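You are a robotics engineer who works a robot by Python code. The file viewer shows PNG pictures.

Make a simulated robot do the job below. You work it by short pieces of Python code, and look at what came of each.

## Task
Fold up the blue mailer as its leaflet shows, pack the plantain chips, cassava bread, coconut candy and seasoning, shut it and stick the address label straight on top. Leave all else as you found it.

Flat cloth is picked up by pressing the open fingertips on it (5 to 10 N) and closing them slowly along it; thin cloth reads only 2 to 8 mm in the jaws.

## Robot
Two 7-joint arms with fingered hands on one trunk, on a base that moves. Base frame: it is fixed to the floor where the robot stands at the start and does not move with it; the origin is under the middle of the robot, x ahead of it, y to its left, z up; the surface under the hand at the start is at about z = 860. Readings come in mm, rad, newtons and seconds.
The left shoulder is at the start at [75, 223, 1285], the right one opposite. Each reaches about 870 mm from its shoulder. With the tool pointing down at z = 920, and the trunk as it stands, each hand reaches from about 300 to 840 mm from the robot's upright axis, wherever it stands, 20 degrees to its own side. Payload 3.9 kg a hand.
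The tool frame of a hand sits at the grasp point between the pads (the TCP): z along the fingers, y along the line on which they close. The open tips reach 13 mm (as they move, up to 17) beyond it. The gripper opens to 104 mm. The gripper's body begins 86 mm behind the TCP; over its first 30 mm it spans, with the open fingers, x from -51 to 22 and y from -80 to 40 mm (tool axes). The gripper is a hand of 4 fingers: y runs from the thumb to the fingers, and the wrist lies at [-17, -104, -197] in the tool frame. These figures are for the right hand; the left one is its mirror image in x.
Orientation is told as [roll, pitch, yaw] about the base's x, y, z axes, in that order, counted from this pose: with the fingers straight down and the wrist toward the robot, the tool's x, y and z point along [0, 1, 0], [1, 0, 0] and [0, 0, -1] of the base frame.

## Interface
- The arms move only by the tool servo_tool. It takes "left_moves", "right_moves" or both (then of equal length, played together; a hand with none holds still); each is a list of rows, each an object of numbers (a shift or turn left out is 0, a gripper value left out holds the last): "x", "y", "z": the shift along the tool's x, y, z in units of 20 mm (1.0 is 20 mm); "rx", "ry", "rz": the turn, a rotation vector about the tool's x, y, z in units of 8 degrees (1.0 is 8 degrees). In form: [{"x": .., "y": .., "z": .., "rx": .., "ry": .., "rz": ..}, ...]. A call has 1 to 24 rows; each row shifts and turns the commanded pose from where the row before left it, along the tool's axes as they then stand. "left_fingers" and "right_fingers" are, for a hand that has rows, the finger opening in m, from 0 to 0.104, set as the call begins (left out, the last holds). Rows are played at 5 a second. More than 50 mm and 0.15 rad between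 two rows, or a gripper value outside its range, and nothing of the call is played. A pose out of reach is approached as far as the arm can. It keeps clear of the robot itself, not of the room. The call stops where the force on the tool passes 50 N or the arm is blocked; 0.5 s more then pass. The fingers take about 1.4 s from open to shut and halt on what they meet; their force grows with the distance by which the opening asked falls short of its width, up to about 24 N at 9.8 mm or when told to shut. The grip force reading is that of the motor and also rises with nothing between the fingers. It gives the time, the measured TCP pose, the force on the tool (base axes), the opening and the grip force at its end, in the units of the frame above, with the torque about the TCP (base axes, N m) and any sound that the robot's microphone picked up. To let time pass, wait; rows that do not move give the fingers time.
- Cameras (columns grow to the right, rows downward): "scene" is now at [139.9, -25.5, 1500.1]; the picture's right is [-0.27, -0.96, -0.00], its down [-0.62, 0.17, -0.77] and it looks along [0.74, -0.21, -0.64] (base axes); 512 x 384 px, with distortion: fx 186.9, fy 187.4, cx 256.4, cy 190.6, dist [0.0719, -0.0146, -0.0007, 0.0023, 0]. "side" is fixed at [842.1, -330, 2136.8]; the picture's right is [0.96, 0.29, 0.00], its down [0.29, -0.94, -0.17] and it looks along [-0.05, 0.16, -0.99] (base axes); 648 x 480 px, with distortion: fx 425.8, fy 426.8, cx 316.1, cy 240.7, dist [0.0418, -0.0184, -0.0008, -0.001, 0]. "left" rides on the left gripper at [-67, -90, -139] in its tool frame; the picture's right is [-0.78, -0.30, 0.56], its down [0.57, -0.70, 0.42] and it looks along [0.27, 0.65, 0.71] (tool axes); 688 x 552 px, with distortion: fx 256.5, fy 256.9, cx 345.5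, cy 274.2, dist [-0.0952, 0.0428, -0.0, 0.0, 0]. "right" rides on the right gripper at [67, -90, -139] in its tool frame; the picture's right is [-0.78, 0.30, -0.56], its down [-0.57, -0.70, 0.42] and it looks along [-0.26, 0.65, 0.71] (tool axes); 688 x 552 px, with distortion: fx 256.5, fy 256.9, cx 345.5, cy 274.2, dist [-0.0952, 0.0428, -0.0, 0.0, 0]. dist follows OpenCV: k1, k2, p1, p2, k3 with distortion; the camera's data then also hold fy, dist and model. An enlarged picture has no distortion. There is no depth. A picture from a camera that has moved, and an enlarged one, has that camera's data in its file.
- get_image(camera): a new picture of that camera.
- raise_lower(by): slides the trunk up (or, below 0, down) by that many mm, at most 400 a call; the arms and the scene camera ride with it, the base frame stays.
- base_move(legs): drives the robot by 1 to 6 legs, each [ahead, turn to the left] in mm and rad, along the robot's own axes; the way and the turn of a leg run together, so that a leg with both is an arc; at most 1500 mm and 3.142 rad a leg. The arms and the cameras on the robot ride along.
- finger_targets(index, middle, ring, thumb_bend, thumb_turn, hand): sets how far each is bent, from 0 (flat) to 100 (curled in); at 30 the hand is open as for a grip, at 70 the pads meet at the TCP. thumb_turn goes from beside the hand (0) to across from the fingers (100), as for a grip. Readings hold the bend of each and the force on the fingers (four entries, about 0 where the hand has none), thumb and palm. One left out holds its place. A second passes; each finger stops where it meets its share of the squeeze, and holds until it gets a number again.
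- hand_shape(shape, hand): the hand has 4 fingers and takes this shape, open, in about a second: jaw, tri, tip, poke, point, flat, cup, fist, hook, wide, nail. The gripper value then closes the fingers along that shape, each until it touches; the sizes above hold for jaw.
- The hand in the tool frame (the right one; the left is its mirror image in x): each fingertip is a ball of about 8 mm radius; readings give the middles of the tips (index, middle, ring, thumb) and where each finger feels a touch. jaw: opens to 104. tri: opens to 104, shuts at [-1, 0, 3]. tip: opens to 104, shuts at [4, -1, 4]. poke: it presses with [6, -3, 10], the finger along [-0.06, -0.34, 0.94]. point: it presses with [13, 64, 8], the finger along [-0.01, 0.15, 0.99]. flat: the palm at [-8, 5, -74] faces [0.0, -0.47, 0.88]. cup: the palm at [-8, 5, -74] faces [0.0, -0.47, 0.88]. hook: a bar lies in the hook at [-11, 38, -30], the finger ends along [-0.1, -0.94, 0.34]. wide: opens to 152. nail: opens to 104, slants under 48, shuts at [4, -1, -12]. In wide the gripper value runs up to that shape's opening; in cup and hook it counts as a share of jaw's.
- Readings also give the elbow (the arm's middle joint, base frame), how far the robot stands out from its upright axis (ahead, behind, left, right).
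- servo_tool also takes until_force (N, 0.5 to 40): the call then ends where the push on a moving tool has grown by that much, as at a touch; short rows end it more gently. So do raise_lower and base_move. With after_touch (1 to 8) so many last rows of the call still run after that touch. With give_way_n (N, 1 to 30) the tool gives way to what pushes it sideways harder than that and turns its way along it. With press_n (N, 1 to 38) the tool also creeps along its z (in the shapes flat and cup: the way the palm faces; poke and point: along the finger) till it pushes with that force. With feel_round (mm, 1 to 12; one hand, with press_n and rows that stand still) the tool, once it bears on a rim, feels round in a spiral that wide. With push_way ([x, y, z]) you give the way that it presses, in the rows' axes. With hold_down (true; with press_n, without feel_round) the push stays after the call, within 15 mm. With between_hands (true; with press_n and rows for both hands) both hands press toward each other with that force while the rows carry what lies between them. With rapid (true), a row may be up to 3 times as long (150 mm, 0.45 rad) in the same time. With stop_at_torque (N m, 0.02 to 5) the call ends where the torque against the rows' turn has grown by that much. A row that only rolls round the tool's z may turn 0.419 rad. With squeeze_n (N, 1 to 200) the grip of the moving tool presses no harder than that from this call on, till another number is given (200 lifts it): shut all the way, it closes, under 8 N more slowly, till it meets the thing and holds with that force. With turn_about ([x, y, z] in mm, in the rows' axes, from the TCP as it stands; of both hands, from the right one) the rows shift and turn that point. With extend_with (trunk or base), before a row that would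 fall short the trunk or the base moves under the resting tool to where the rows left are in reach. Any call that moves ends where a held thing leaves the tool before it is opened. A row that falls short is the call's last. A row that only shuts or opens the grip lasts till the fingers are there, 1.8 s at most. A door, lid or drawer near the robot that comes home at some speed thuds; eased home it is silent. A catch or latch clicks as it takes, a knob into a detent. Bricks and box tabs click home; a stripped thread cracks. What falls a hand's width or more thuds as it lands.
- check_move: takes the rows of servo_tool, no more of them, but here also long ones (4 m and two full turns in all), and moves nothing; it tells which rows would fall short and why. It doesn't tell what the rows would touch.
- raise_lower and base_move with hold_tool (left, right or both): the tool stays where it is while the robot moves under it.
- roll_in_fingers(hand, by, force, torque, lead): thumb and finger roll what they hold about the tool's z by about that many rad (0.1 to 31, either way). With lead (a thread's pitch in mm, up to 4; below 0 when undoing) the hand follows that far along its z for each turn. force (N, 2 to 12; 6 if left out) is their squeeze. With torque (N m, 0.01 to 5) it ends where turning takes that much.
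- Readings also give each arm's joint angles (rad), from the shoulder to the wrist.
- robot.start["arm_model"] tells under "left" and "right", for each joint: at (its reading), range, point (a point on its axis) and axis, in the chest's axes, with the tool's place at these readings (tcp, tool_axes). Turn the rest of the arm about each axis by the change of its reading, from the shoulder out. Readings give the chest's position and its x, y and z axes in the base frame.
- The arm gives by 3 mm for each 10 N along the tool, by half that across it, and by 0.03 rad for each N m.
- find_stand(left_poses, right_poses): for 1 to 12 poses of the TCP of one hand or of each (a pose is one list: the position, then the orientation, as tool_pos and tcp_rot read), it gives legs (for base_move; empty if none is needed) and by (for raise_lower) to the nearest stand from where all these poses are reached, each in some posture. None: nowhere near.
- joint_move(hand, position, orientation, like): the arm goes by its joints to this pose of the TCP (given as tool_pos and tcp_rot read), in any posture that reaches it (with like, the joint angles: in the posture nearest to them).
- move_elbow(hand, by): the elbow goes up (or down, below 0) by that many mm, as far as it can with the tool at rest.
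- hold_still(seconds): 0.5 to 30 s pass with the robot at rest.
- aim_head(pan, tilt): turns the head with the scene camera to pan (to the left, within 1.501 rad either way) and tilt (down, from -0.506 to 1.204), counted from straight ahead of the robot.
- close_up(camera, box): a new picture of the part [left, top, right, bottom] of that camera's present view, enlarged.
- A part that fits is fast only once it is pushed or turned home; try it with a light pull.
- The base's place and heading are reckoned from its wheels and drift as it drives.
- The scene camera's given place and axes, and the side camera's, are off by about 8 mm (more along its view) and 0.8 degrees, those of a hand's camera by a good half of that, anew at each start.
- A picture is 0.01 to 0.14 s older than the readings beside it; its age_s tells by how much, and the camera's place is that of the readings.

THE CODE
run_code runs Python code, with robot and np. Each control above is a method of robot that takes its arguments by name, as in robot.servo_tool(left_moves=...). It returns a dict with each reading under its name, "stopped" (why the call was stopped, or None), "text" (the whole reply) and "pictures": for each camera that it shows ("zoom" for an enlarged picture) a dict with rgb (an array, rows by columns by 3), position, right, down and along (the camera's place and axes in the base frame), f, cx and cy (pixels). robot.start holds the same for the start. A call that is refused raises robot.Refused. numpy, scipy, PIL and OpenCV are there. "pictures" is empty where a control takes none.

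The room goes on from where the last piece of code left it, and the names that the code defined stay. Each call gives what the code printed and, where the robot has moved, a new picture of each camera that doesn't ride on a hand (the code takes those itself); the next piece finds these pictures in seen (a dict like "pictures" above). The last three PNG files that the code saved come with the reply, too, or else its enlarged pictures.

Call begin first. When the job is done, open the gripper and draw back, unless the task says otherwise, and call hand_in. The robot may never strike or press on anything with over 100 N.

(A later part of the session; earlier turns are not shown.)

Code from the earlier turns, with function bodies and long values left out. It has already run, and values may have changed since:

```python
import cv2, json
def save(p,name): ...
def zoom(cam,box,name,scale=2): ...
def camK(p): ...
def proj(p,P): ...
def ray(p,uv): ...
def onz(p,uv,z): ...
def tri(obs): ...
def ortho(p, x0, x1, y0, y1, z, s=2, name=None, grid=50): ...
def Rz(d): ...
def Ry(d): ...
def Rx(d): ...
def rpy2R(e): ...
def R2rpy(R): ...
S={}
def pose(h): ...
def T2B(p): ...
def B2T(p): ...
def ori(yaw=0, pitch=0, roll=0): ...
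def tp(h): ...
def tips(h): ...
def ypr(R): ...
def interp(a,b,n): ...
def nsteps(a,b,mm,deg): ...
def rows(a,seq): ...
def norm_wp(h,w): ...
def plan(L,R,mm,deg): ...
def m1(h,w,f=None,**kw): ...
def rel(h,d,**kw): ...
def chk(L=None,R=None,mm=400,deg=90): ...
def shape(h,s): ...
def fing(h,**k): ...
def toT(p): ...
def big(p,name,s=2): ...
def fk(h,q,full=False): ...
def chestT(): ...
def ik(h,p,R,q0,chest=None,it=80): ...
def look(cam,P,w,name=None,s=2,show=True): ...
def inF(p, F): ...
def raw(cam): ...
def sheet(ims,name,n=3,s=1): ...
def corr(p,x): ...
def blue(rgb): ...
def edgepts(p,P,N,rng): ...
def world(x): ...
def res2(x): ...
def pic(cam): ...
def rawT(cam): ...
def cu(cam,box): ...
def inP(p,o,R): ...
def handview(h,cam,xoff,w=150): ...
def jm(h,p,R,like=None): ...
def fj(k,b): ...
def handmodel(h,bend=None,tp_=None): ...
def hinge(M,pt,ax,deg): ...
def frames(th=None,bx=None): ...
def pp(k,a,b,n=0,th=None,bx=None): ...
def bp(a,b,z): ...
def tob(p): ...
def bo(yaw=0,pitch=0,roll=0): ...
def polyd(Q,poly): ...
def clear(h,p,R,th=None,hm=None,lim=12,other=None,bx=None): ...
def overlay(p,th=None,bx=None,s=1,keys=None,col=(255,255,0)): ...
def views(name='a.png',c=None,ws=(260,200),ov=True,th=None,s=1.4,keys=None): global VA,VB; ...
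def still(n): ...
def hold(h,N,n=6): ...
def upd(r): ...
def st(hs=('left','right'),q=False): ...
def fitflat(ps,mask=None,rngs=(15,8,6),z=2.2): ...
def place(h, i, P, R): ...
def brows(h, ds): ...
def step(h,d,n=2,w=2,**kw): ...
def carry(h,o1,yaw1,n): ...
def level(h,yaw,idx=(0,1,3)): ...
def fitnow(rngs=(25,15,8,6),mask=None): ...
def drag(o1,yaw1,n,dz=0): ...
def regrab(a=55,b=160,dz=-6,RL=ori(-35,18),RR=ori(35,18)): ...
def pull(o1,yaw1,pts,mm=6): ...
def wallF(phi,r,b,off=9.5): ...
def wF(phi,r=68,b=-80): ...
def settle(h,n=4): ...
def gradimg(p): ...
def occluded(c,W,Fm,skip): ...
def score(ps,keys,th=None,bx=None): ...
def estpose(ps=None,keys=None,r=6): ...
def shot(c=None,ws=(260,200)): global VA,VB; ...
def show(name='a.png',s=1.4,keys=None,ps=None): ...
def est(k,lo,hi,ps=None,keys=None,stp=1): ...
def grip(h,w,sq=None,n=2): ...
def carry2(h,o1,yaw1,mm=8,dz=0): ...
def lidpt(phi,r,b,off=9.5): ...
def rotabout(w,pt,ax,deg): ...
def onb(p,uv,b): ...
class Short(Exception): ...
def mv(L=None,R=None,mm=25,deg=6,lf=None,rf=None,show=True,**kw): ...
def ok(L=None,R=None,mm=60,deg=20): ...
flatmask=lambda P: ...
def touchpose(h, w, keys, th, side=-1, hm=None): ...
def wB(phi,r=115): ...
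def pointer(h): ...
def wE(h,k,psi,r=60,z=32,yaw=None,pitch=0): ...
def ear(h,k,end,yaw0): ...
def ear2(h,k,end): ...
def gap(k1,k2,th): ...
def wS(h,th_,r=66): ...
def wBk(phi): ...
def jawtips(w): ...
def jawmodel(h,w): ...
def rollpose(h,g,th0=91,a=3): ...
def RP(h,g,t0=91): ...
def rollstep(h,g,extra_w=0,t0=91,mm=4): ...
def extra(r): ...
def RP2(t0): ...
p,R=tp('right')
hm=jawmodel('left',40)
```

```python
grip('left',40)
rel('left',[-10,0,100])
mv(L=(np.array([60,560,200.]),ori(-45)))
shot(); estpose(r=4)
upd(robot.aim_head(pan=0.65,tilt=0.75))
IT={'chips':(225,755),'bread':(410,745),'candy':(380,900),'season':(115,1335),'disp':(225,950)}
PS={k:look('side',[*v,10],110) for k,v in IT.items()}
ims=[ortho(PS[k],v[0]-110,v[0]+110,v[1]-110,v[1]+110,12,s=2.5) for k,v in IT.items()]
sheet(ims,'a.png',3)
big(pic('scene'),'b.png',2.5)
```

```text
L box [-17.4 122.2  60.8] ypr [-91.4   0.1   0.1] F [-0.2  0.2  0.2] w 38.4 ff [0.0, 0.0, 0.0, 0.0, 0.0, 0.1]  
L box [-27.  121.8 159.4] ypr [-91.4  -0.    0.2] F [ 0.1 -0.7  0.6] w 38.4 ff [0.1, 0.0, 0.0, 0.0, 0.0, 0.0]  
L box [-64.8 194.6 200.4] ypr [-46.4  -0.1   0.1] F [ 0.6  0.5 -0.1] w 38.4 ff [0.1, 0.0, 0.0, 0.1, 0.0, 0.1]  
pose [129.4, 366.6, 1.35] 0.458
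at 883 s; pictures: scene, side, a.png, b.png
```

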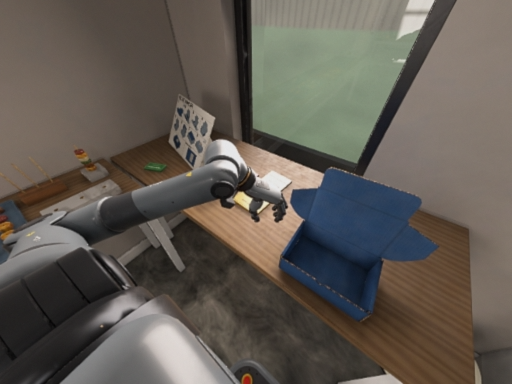

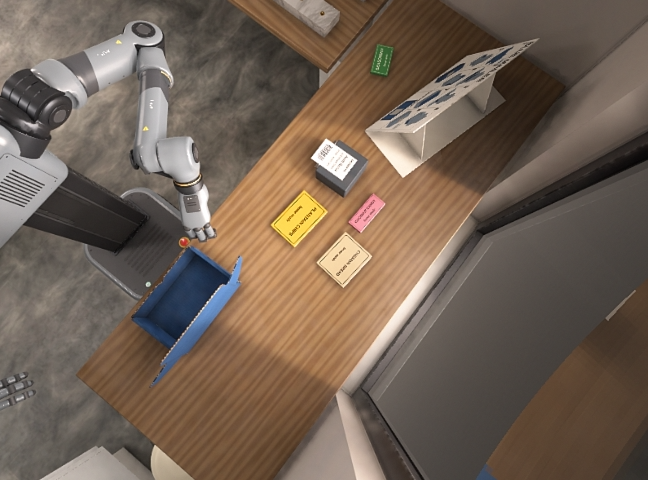

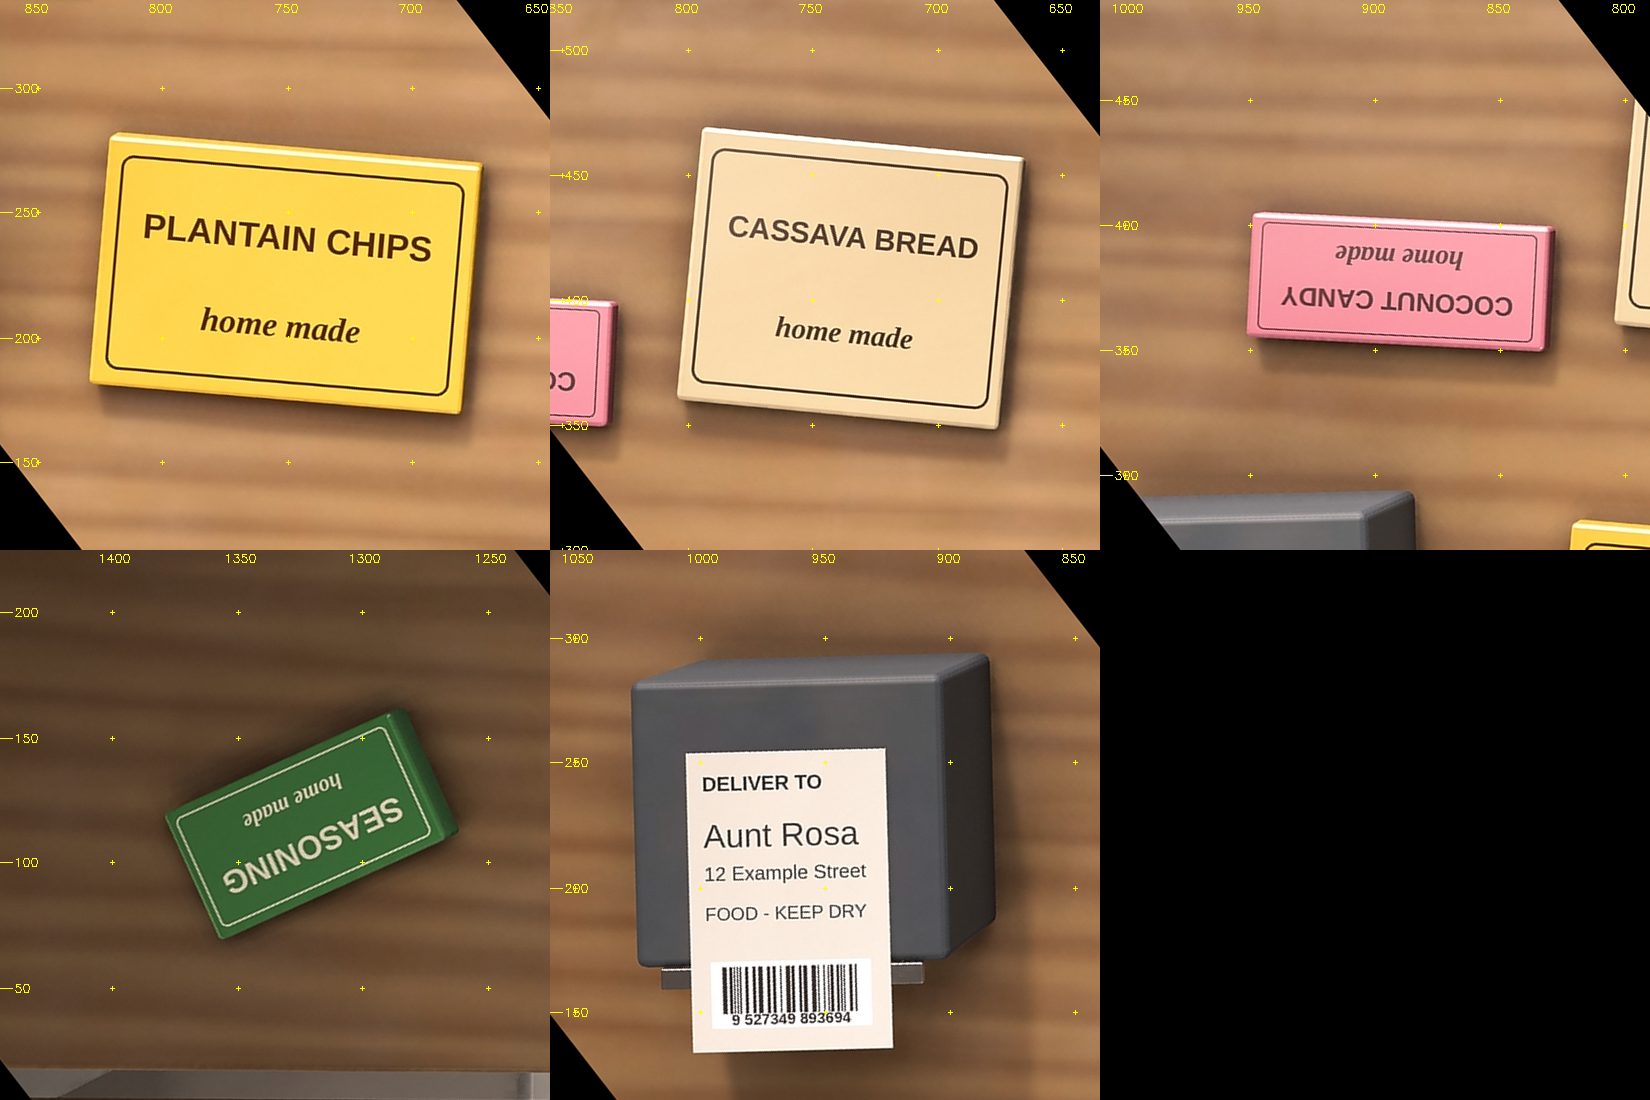

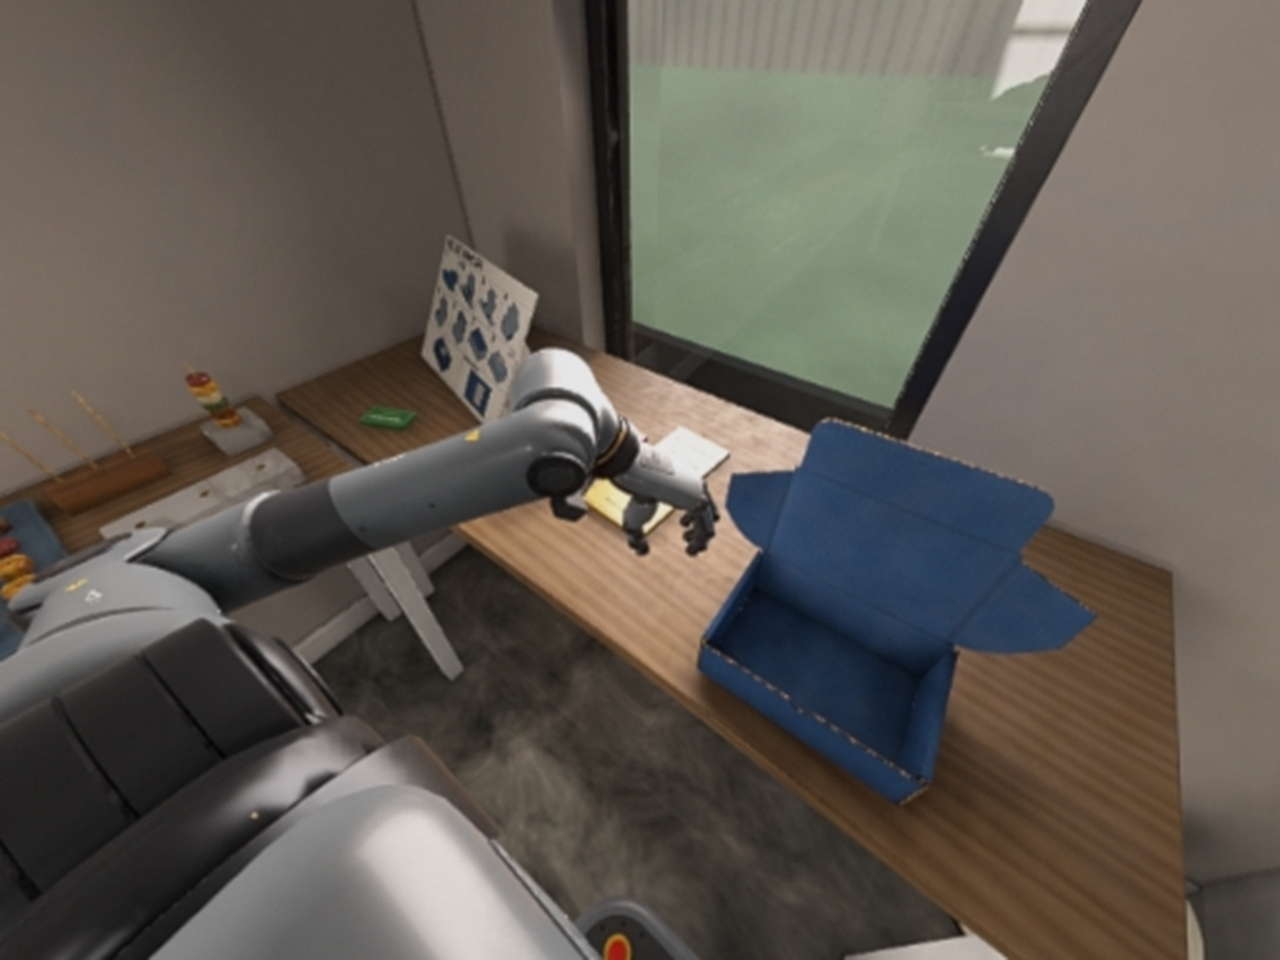

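```python
shape('left','wide'); settle('left'); print(S['left_fingertips'],S['left_bend'])
mv(L=(np.array([226,750,110.]),ori(-4.7)),lf=128); settle('left'); print(S['left_fingertips'],S['left_bend'],S['left_gripper_width'])
st(['left'],True)
pl=pic('left'); big(pl,'a.png',2)
z1=look('left',[226,750,10],300,'b.png',2)
z2=look('left',[390,800,10],220,'c.png',2)
```

```text
[[-15.3, 81.9, -13.7], [11.2, 84.0, -13.2], [37.0, 82.9, -17.7], [0.3, -84.6, -14.1]] [14.0, 16.0, 13.0, 0.0, 96.0]
L box [104.2 382.1 109. ] ypr [-5.9 -0.3 -0.2] F [-0.7 -0.2 -0.4] w 128.7 ff [0.0, 0.0, 0.1, 0.1, 0.0, 0.0]  
[[-14.5, 70.0, -3.9], [11.5, 71.6, -3.4], [35.9, 72.6, -6.7], [0.5, -73.4, -4.5]] [24.0, 23.0, 22.0, 2.0, 97.0] 128.7
L box [104.1 381.9 109. ] ypr [-5.9 -0.3 -0.2] F [ 0.3 -0.1  0.1] w 128.7 ff [0.1, 0.1, 0.0, 0.0, 0.0, 0.0]  q [0.14, 1.01, -0.14, 1.77, 0.88, -1.06, 0.25] elb [-228.  793.  274.]
at 889 s; pictures: scene, side, a.png, b.png, c.png
```

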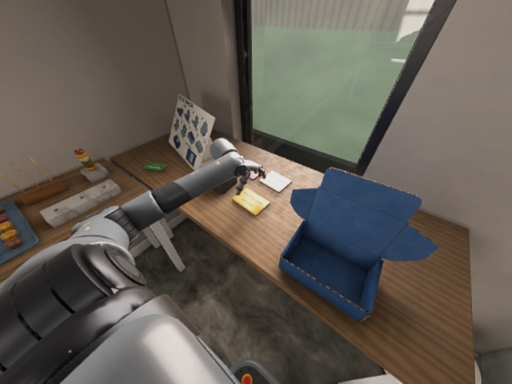

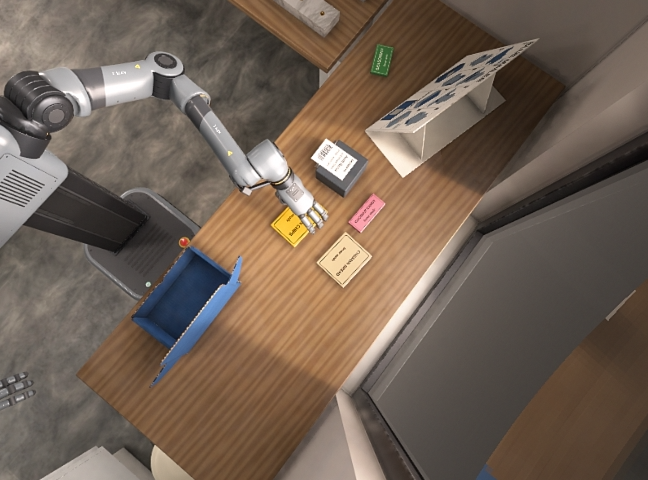

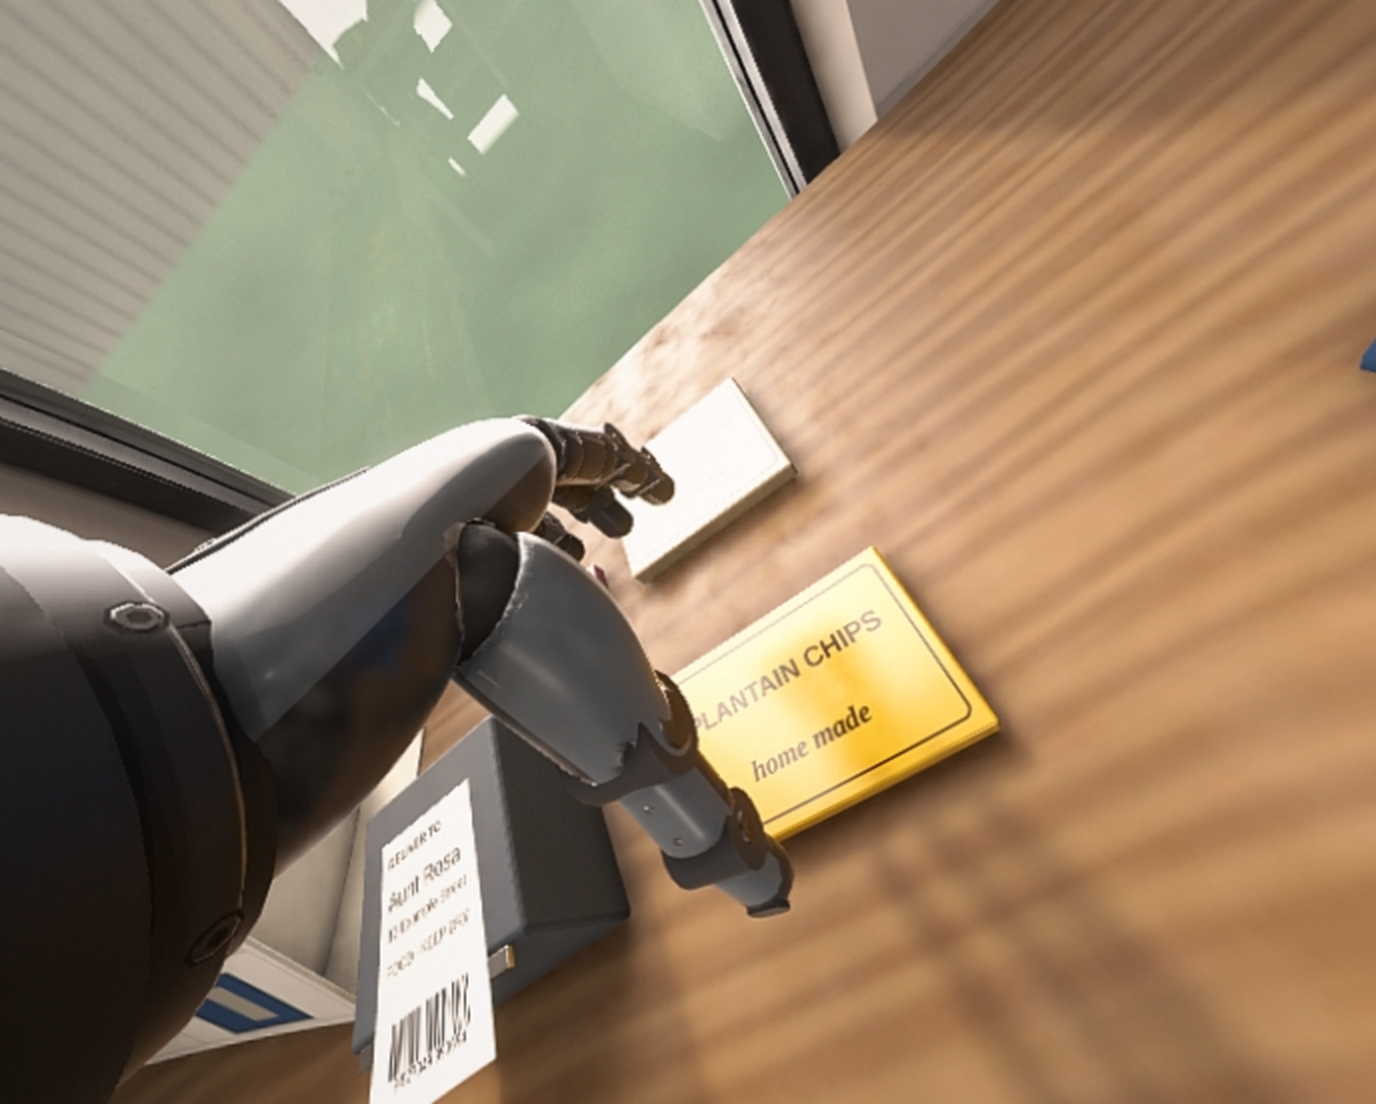

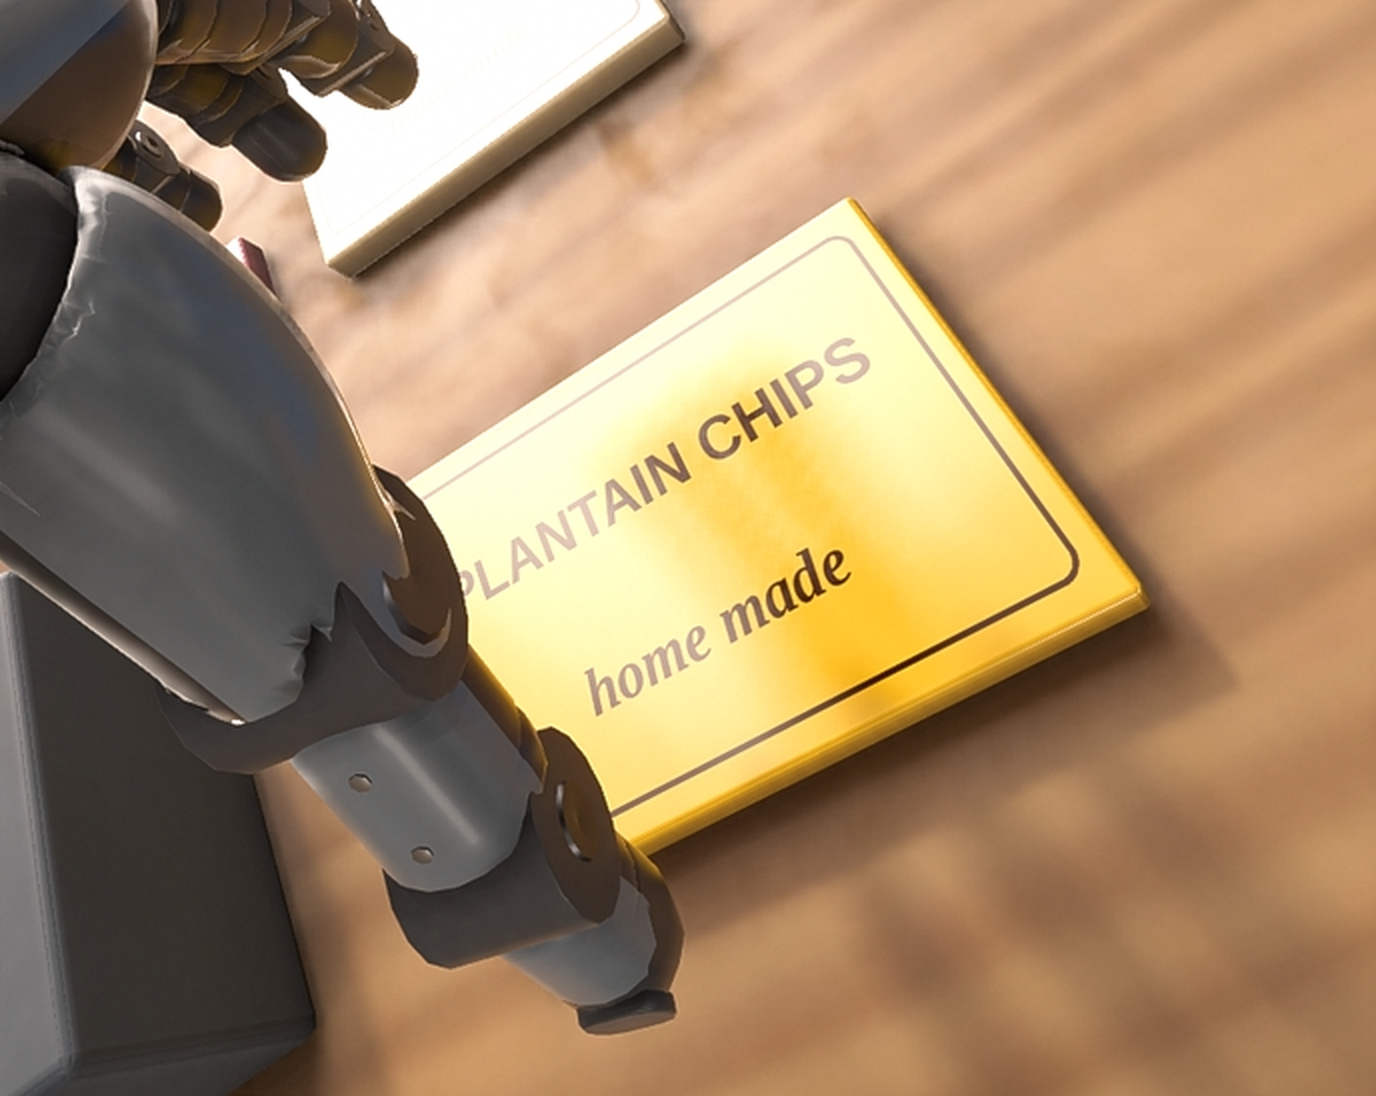

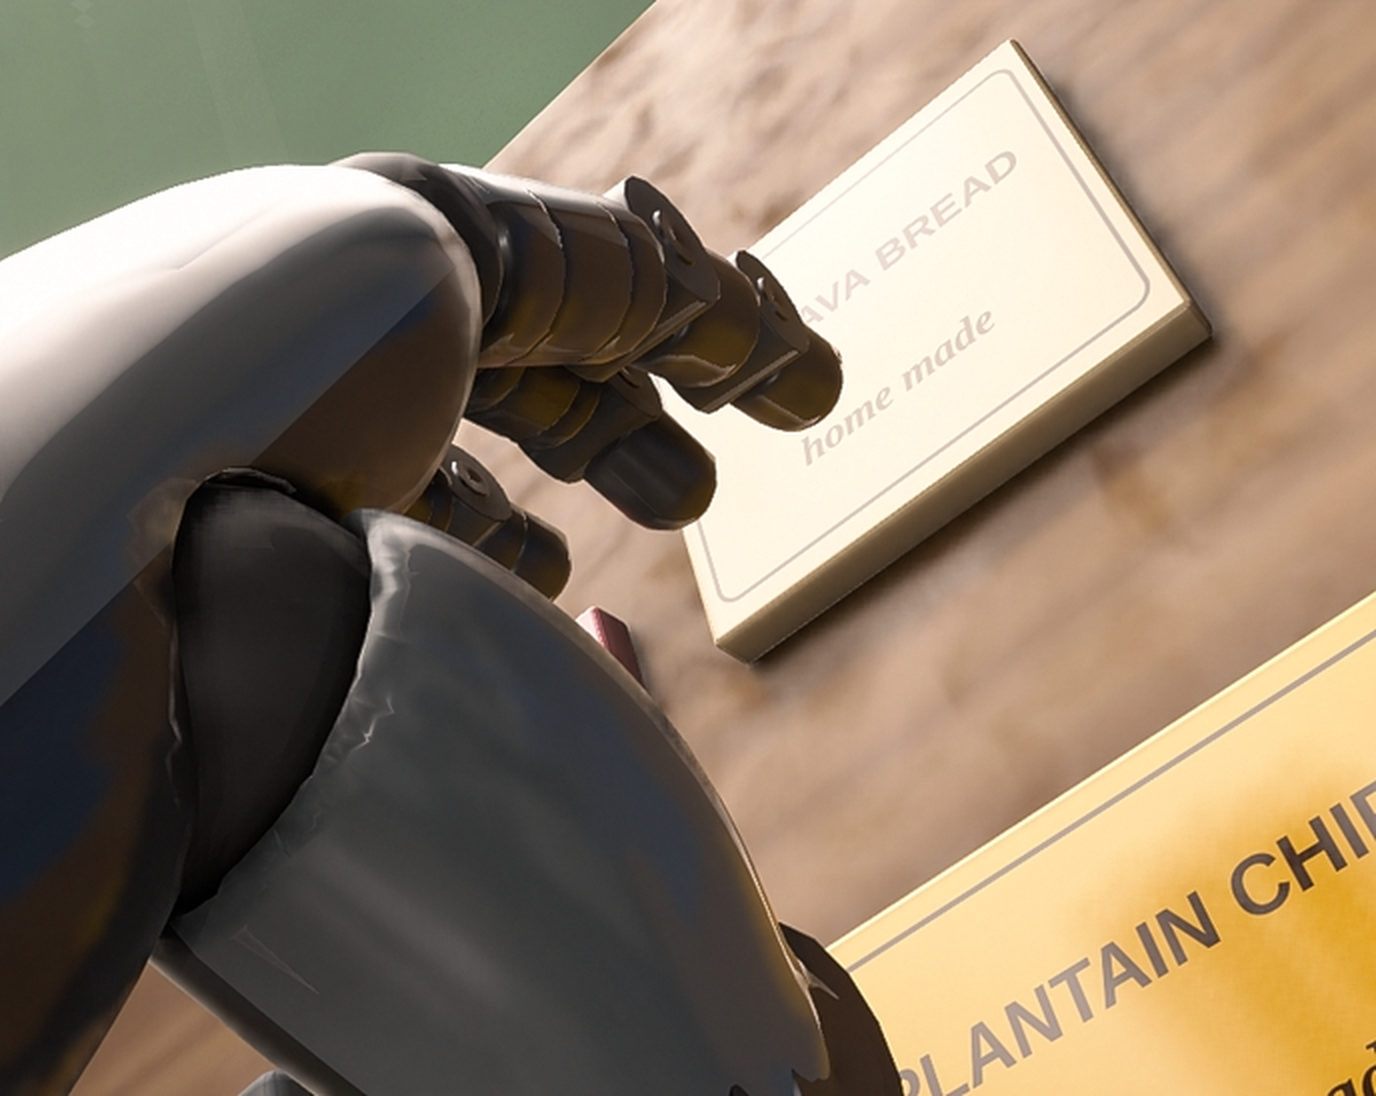

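```python
def two(k,uv12,z,px):
    return tri([(PS[k],proj(PS[k],np.r_[uv12,12])),(z,np.array(px)/2)])
print(two('chips',(169.4,680.6),z1,(1141,591)),two('chips',(269.8,671.4),z1,(850,198)))
print(onz(z1,[np.array((1148,604))/2],0))
print(two('bread',(348,675.8),z2,(1188,298)),two('bread',(360.4,804.2),z2,(717,643)),two('bread',(457.2,665),z2,(1011,39)))
print(onz(z2,[np.array((1211,333))/2,np.array((752,663))/2],0))
for zz in (16,20,24): print(zz,onz(z2,[np.array((1188,298))/2,np.array((717,643))/2],zz).round(1).tolist(), onz(z1,[np.array((1141,591))/2],zz).round(1).tolist())
# label corners
def two2(uv12,px): return tri([(PS['disp'],proj(PS['disp'],np.r_[uv12,12])),(pl,np.array(px)/2)])
for o,px in (((335-(748-550)/2.5,1060-(885-550)/2.5),(469,779)),((335-(753-550)/2.5,1060-(686-550)/2.5),(383,845)),((335-(1048-550)/2.5,1060-(893-550)/2.5),(496,1058))): print(two2(o,px))
```

```text
(array([169.2, 681.3,  10.6]), [1.1, 2.2]) (array([269.2, 672.5,   7.1]), [1.4, 1.9])
[[169.  682.2   0. ]]
(array([348.1, 676.2,  12.4]), [0.9, 1.6]) (array([360.3, 804.3,  11.2]), [0.2, 0.2]) (array([457.3, 666. ,   9.6]), [1.6, 2.0])
[[347.9 677.4   0. ]
 [359.  803.4   0. ]]
16 [[344.8, 677.0, 16.0], [355.6, 801.9, 16.0]] [[168.5, 682.1, 16.0]]
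20 [[341.1, 677.2, 20.0], [351.7, 800.0, 20.0]] [[167.8, 682.2, 20.0]]
24 [[337.4, 677.4, 24.0], [347.7, 798.1, 24.0]] [[167.1, 682.3, 24.0]]
(array([264.3, 908.5,  72.9]), [0.9, 0.5])
(array([263.2, 983. ,  75.3]), [0.4, 0.1])
(array([150.4, 904.9,  74. ]), [0.8, 0.7])
at 889 s; pictures: none, as the robot has not moved
```

```python
mv(L=(np.array([226,747,40.]),ori(-4.7)),lf=114); settle('left'); print(S['left_fingertips'],S['left_bend'],S['left_gripper_width'])
print(tips('left').round(1))
t=tips('left'); mid=(t[:2].mean(0)+t[3])/2
mv(L=(tp('left')[0]+[225.5-mid[0],0,-14],ori(-4.7)),mm=8)
rel('left',[0,0,-22],mm=2,until_force=3)
print(tips('left').round(1))
z1=look('left',[226,750,10],300); z2=look('scene',[226,750,10],85)
sheet([z1['rgb'],cv2.resize(z2['rgb'],None,fx=1.43,fy=1.43)],'a.png',2,1.3)
```

```text
L box [105.3 377.4  41.5] ypr [-5.8  0.1 -0.1] F [-0.2 -0.6 -0.4] w 112.7 ff [0.0, 0.0, 0.1, 0.1, 0.1, 0.0]  
[[-13.3, 64.3, 0.2], [10.8, 65.0, 1.0], [34.9, 64.5, -2.2], [0.4, -65.0, -1.2]] [28.0, 27.0, 27.0, 18.0, 97.0] 114.4
[[289.  728.1  41.3]
 [291.6 752.1  40.5]
 [293.  776.2  43.7]
 [161.2 751.9  42.5]]
L box [104.8 377.3  26.3] ypr [-6.3  0.1 -0.1] F [-0.5  0.2  0.6] w 113.9 ff [0.1, 0.0, 0.0, 0.1, 0.0, 0.0]  
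  >> stopped in row 11 (left hand): touch
L box [106.6 377.6   9.1] ypr [-6.4  0.4  0.2] F [-1.   0.5  1.7] w 113.4 ff [0.0, 1.5, 0.0, 0.0, 0.1, 0.0] touch [None, [11.2, 68.0, 10.3], None, None] 
[[290.  727.7   9.3]
 [292.8 751.6   8.6]
 [294.4 775.7  11.9]
 [162.4 752.7   9.8]]
at 894 s; pictures: scene, side, a.png
```

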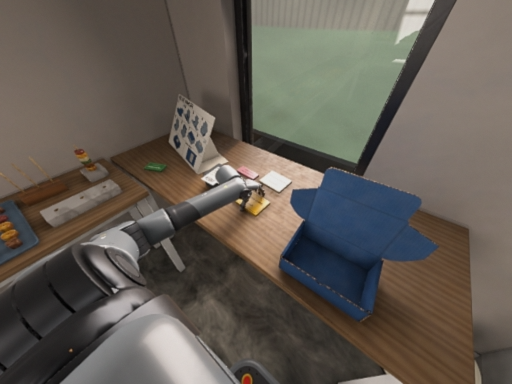

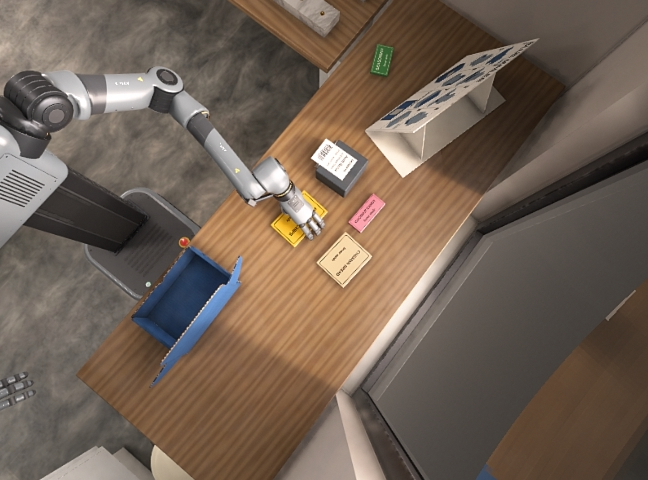

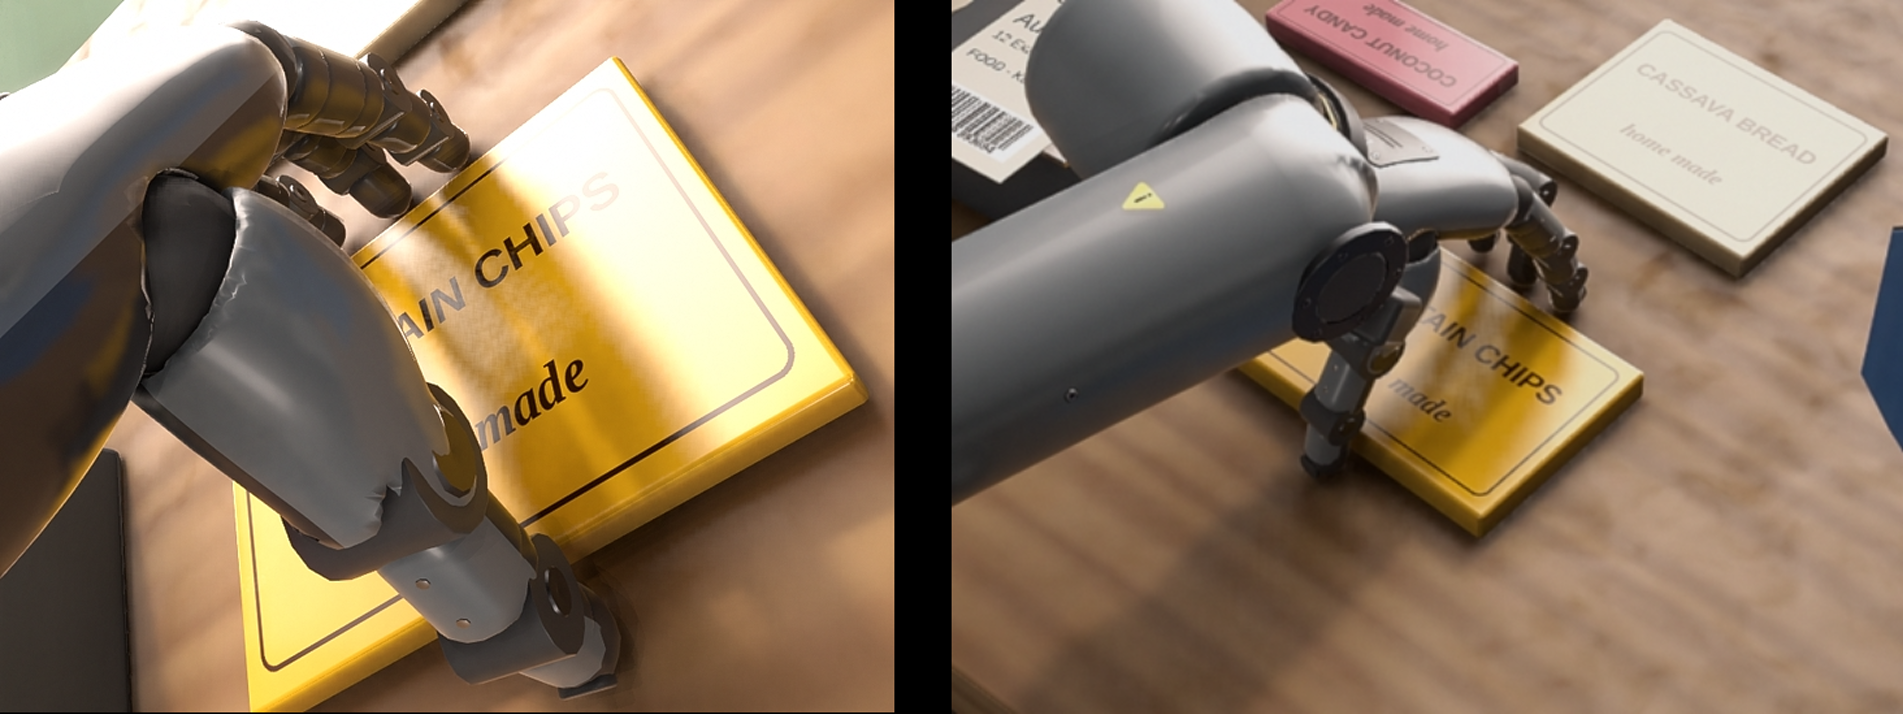

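```python
r=upd(robot.servo_tool(left_moves=still(8),left_fingers=0.06,squeeze_n=12,press_n=3)); extra(r); settle('left'); st(['left']); print(tips('left').round(1))
rel('left',[0,0,25],mm=4)
r=upd(robot.hold_still(seconds=1.0)); print(S['left_mean force']); st(['left']); print(tips('left').round(1))
z1=look('left',[226,750,30],300); z2=look('scene',[226,750,20],85)
sheet([z1['rgb'],cv2.resize(z2['rgb'],None,fx=1.43,fy=1.43)],'a.png',2,1.3)
```

```text
L box [106.7 377.5  11.9] ypr [-6.3  0.3 -0.1] F [-0.2  0.3  2.7] w 97.9 ff [7.0, 5.3, 0.0, 0.0, 11.7, 0.1] touch [[-12.2, 46.5, -1.0], [10.0, 46.5, 4.4], None, [0.3, -52.6, -1.8]] 
[[279.3 729.8   8. ]
 [278.9 753.9   7.5]
 [282.5 775.5  11.5]
 [167.8 751.9  10.4]]
L box [106.5 378.   36.2] ypr [-6.3  0.1 -0. ] F [ 0.2 -0.2 -1.6] w 97.8 ff [6.5, 4.4, 0.2, 0.0, 10.8, 0.1] touch [[-12.1, 46.1, -1.0], [11.2, 46.2, 5.1], None, [-0.8, -52.6, -0.6]] 
[0.24, 0.29, -0.56]
L box [106.7 377.9  36. ] ypr [-6.3  0.1 -0. ] F [ 0.3  0.3 -1.1] w 97.8 ff [6.5, 4.3, 0.2, 0.0, 10.9, 0.1] touch [[-12.4, 45.3, -1.1], [11.1, 46.0, 4.4], None, [-0.5, -53.4, -0.5]] 
[[279.2 730.2  31.9]
 [278.8 754.3  31.4]
 [282.2 776.1  34.2]
 [167.7 752.3  34.8]]
at 900 s; pictures: scene, side, a.png
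```

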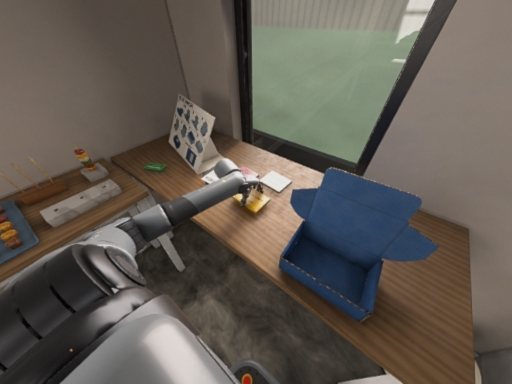

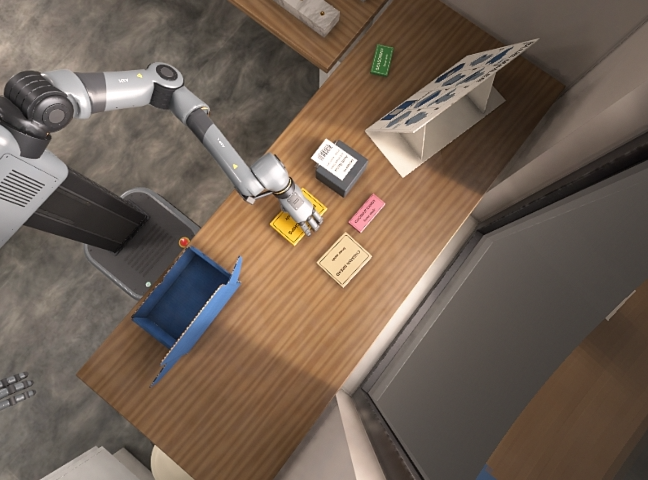

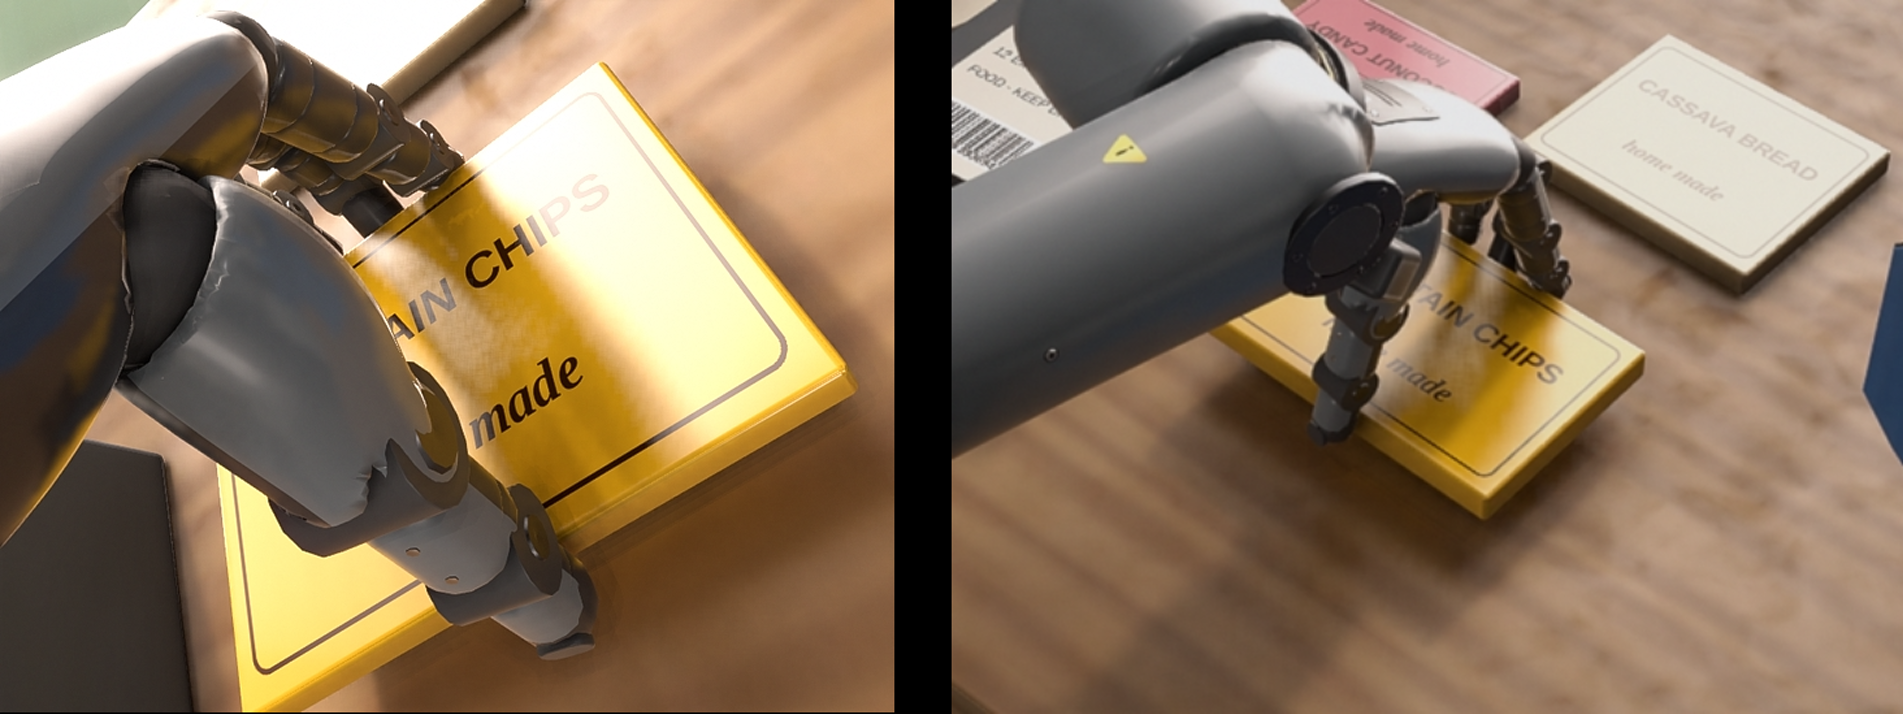

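```python
upd(robot.aim_head(pan=0.1,tilt=0.85))
W=[(np.array([215,735,125.]),ori(-4.7)),(bp(-25,260,125),bo(0)),(bp(-20,-3,125),bo(0)),(bp(3,-3,115),bo(0))]
ok(L=W+[(bp(3,-3,16),bo(0))])
for w in [(bp(-25,b,125),bo(0)) for b in (220,180,140,100)]+[(bp(3,-3,z),bo(0)) for z in (115,80,50,16)]: print(tob(w[0]).round(),clear('left',*w,lim=20))
mv(L=W,mm=18)
views('a.png',ov=False)
```

```text
CHK every row is in reach | left fingertips at the last pose, as now bent (base frame): [[538.0, -431.0, 871.0], [544.0, -408.0, 871.0], [552.0, -387.0, 875.0], [435.0, -380.0, 875.0]]
[-25. 220. 125.] 
[-25. 180. 125.] 
[-25. 140. 125.] 
[-25. 100. 125.] 
[  3.  -3. 115.] 
[ 3. -3. 80.] B:mid2 19, lid:mid1 18
[ 3. -3. 50.] F:th3 19, B:mid2 15, lid:mid1 16
[ 3. -3. 16.] floor:idx3 1, F:th3 16, B:mid2 12, table:idx3 4
L box [  0.8  -3.3 114.5] ypr [-0.3 -0.2  0.2] F [-0.5 -0.3 -1. ] w 89.7 ff [3.1, 4.8, 1.3, 0.0, 9.0, 0.0] touch [[-11.2, 47.4, -2.2], [10.7, 45.7, 3.8], [34.7, 45.6, 0.8], [-0.7, -53.1, -0.6]]
at 909 s; pictures: scene, side, a.png
```

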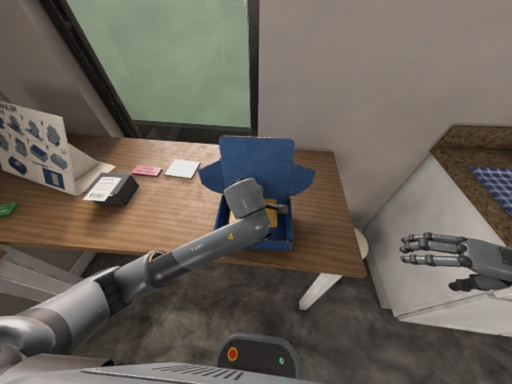

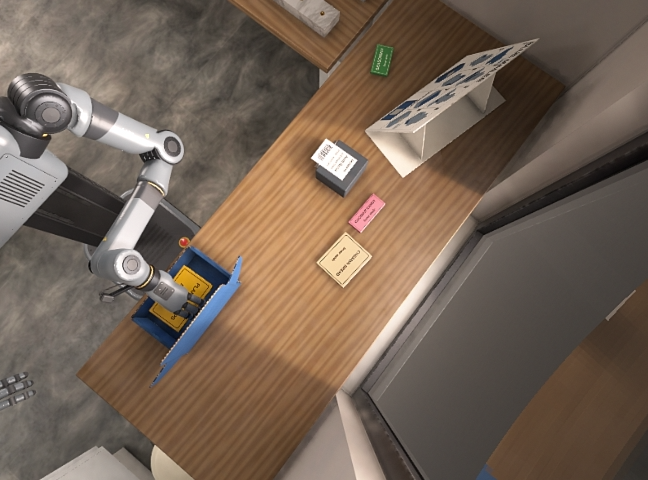

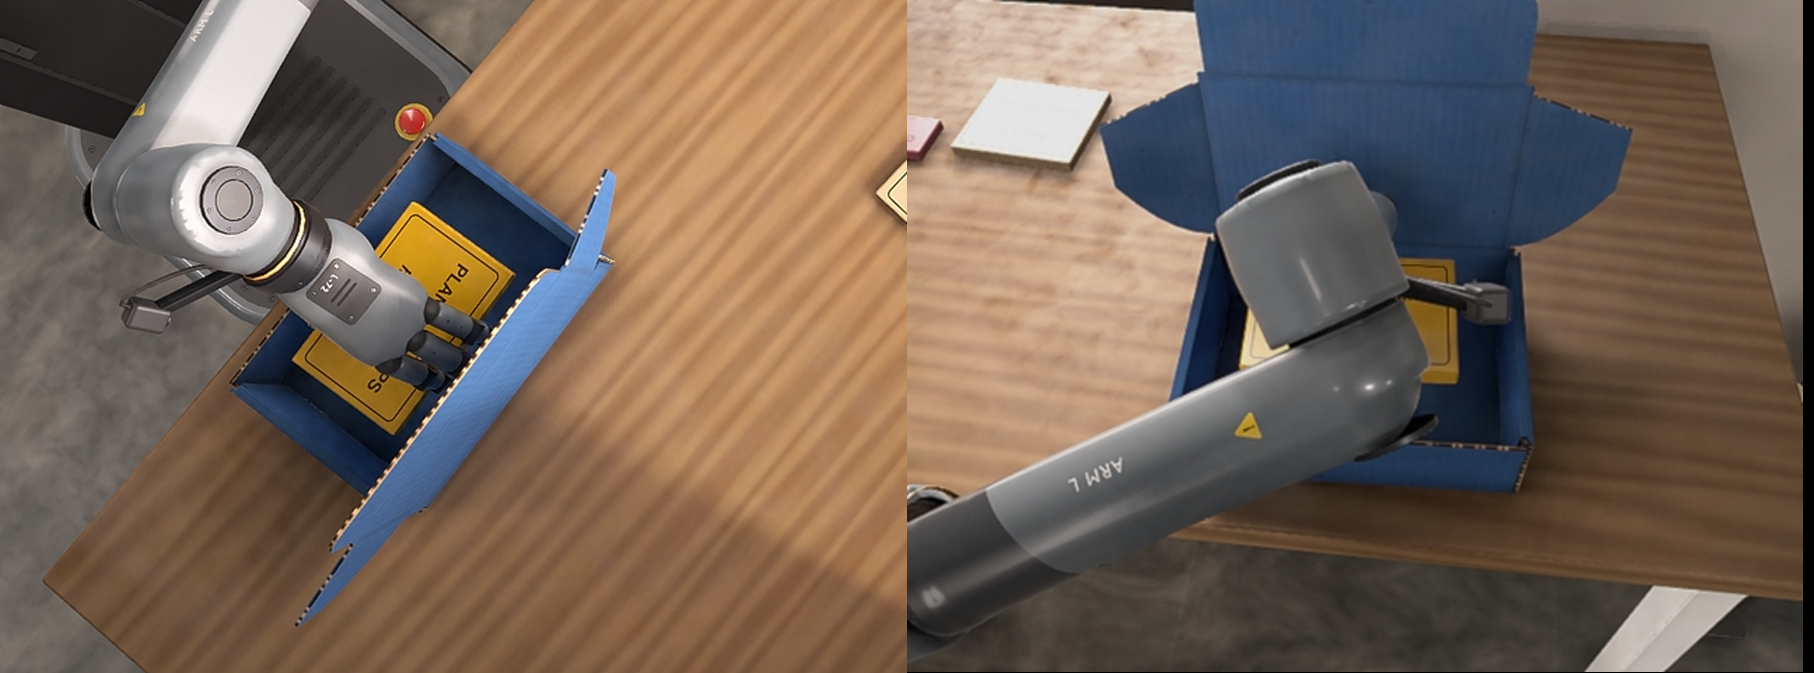

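```python
mv(L=(bp(5,-3,28),bo(0)),mm=12)
rel('left',[0,0,-20],mm=2,until_force=2.5)
grip('left',111); print(tob(tips('left')).round(1))
mv(L=[(tp('left')[0]+[0,0,25],bo(0)),(bp(0,-3,125),bo(0)),(bp(-25,0,135),bo(0)),(bp(-25,260,135),bo(0))],mm=15)
shot(); estpose(r=4); show()
```

```text
L box [ 7.1 -3.1 29.6] ypr [ 0.3 -0.3  0.1] F [-0.1 -0.  -1. ] w 90.4 ff [3.2, 4.4, 1.3, 0.0, 8.8, 0.0] touch [[-11.5, 47.4, -1.3], [10.0, 45.6, 3.9], [34.0, 45.3, 1.5], [-0.1, -52.9, -0.1]] 
  >> stopped in row 8 (left hand): touch
L box [ 6.8 -3.7 15.6] ypr [ 0.4 -0.2  0.2] F [0.3 0.5 0.3] w 89.9 ff [3.1, 5.7, 1.3, 0.1, 8.9, 0.0] touch [[-11.6, 46.8, -1.1], [11.2, 46.4, 5.1], [33.4, 45.7, 1.6], [0.1, -52.7, -0.2]] 
L box [ 6.8 -3.8 15.3] ypr [ 0.3 -0.3  0.2] F [-0.3  0.1 -0.5] w 108.2 ff [0.0, 0.0, 0.0, 0.0, 0.0, 0.0]  
[[ 67.1 -15.6  12.8]
 [ 69.9   8.1  13.2]
 [ 69.6  31.3  15.8]
 [-57.3  -4.4  16.9]]
L box [-27.  262.2 135. ] ypr [ 0.1  0.3 -0.3] F [ 0.4 -0.1  0.1] w 108.3 ff [0.1, 0.0, 0.0, 0.0, 0.0, 0.1]  
pose [132.4, 366.6, 1.5] 0.463
at 924 s; pictures: scene, side, a.png
```

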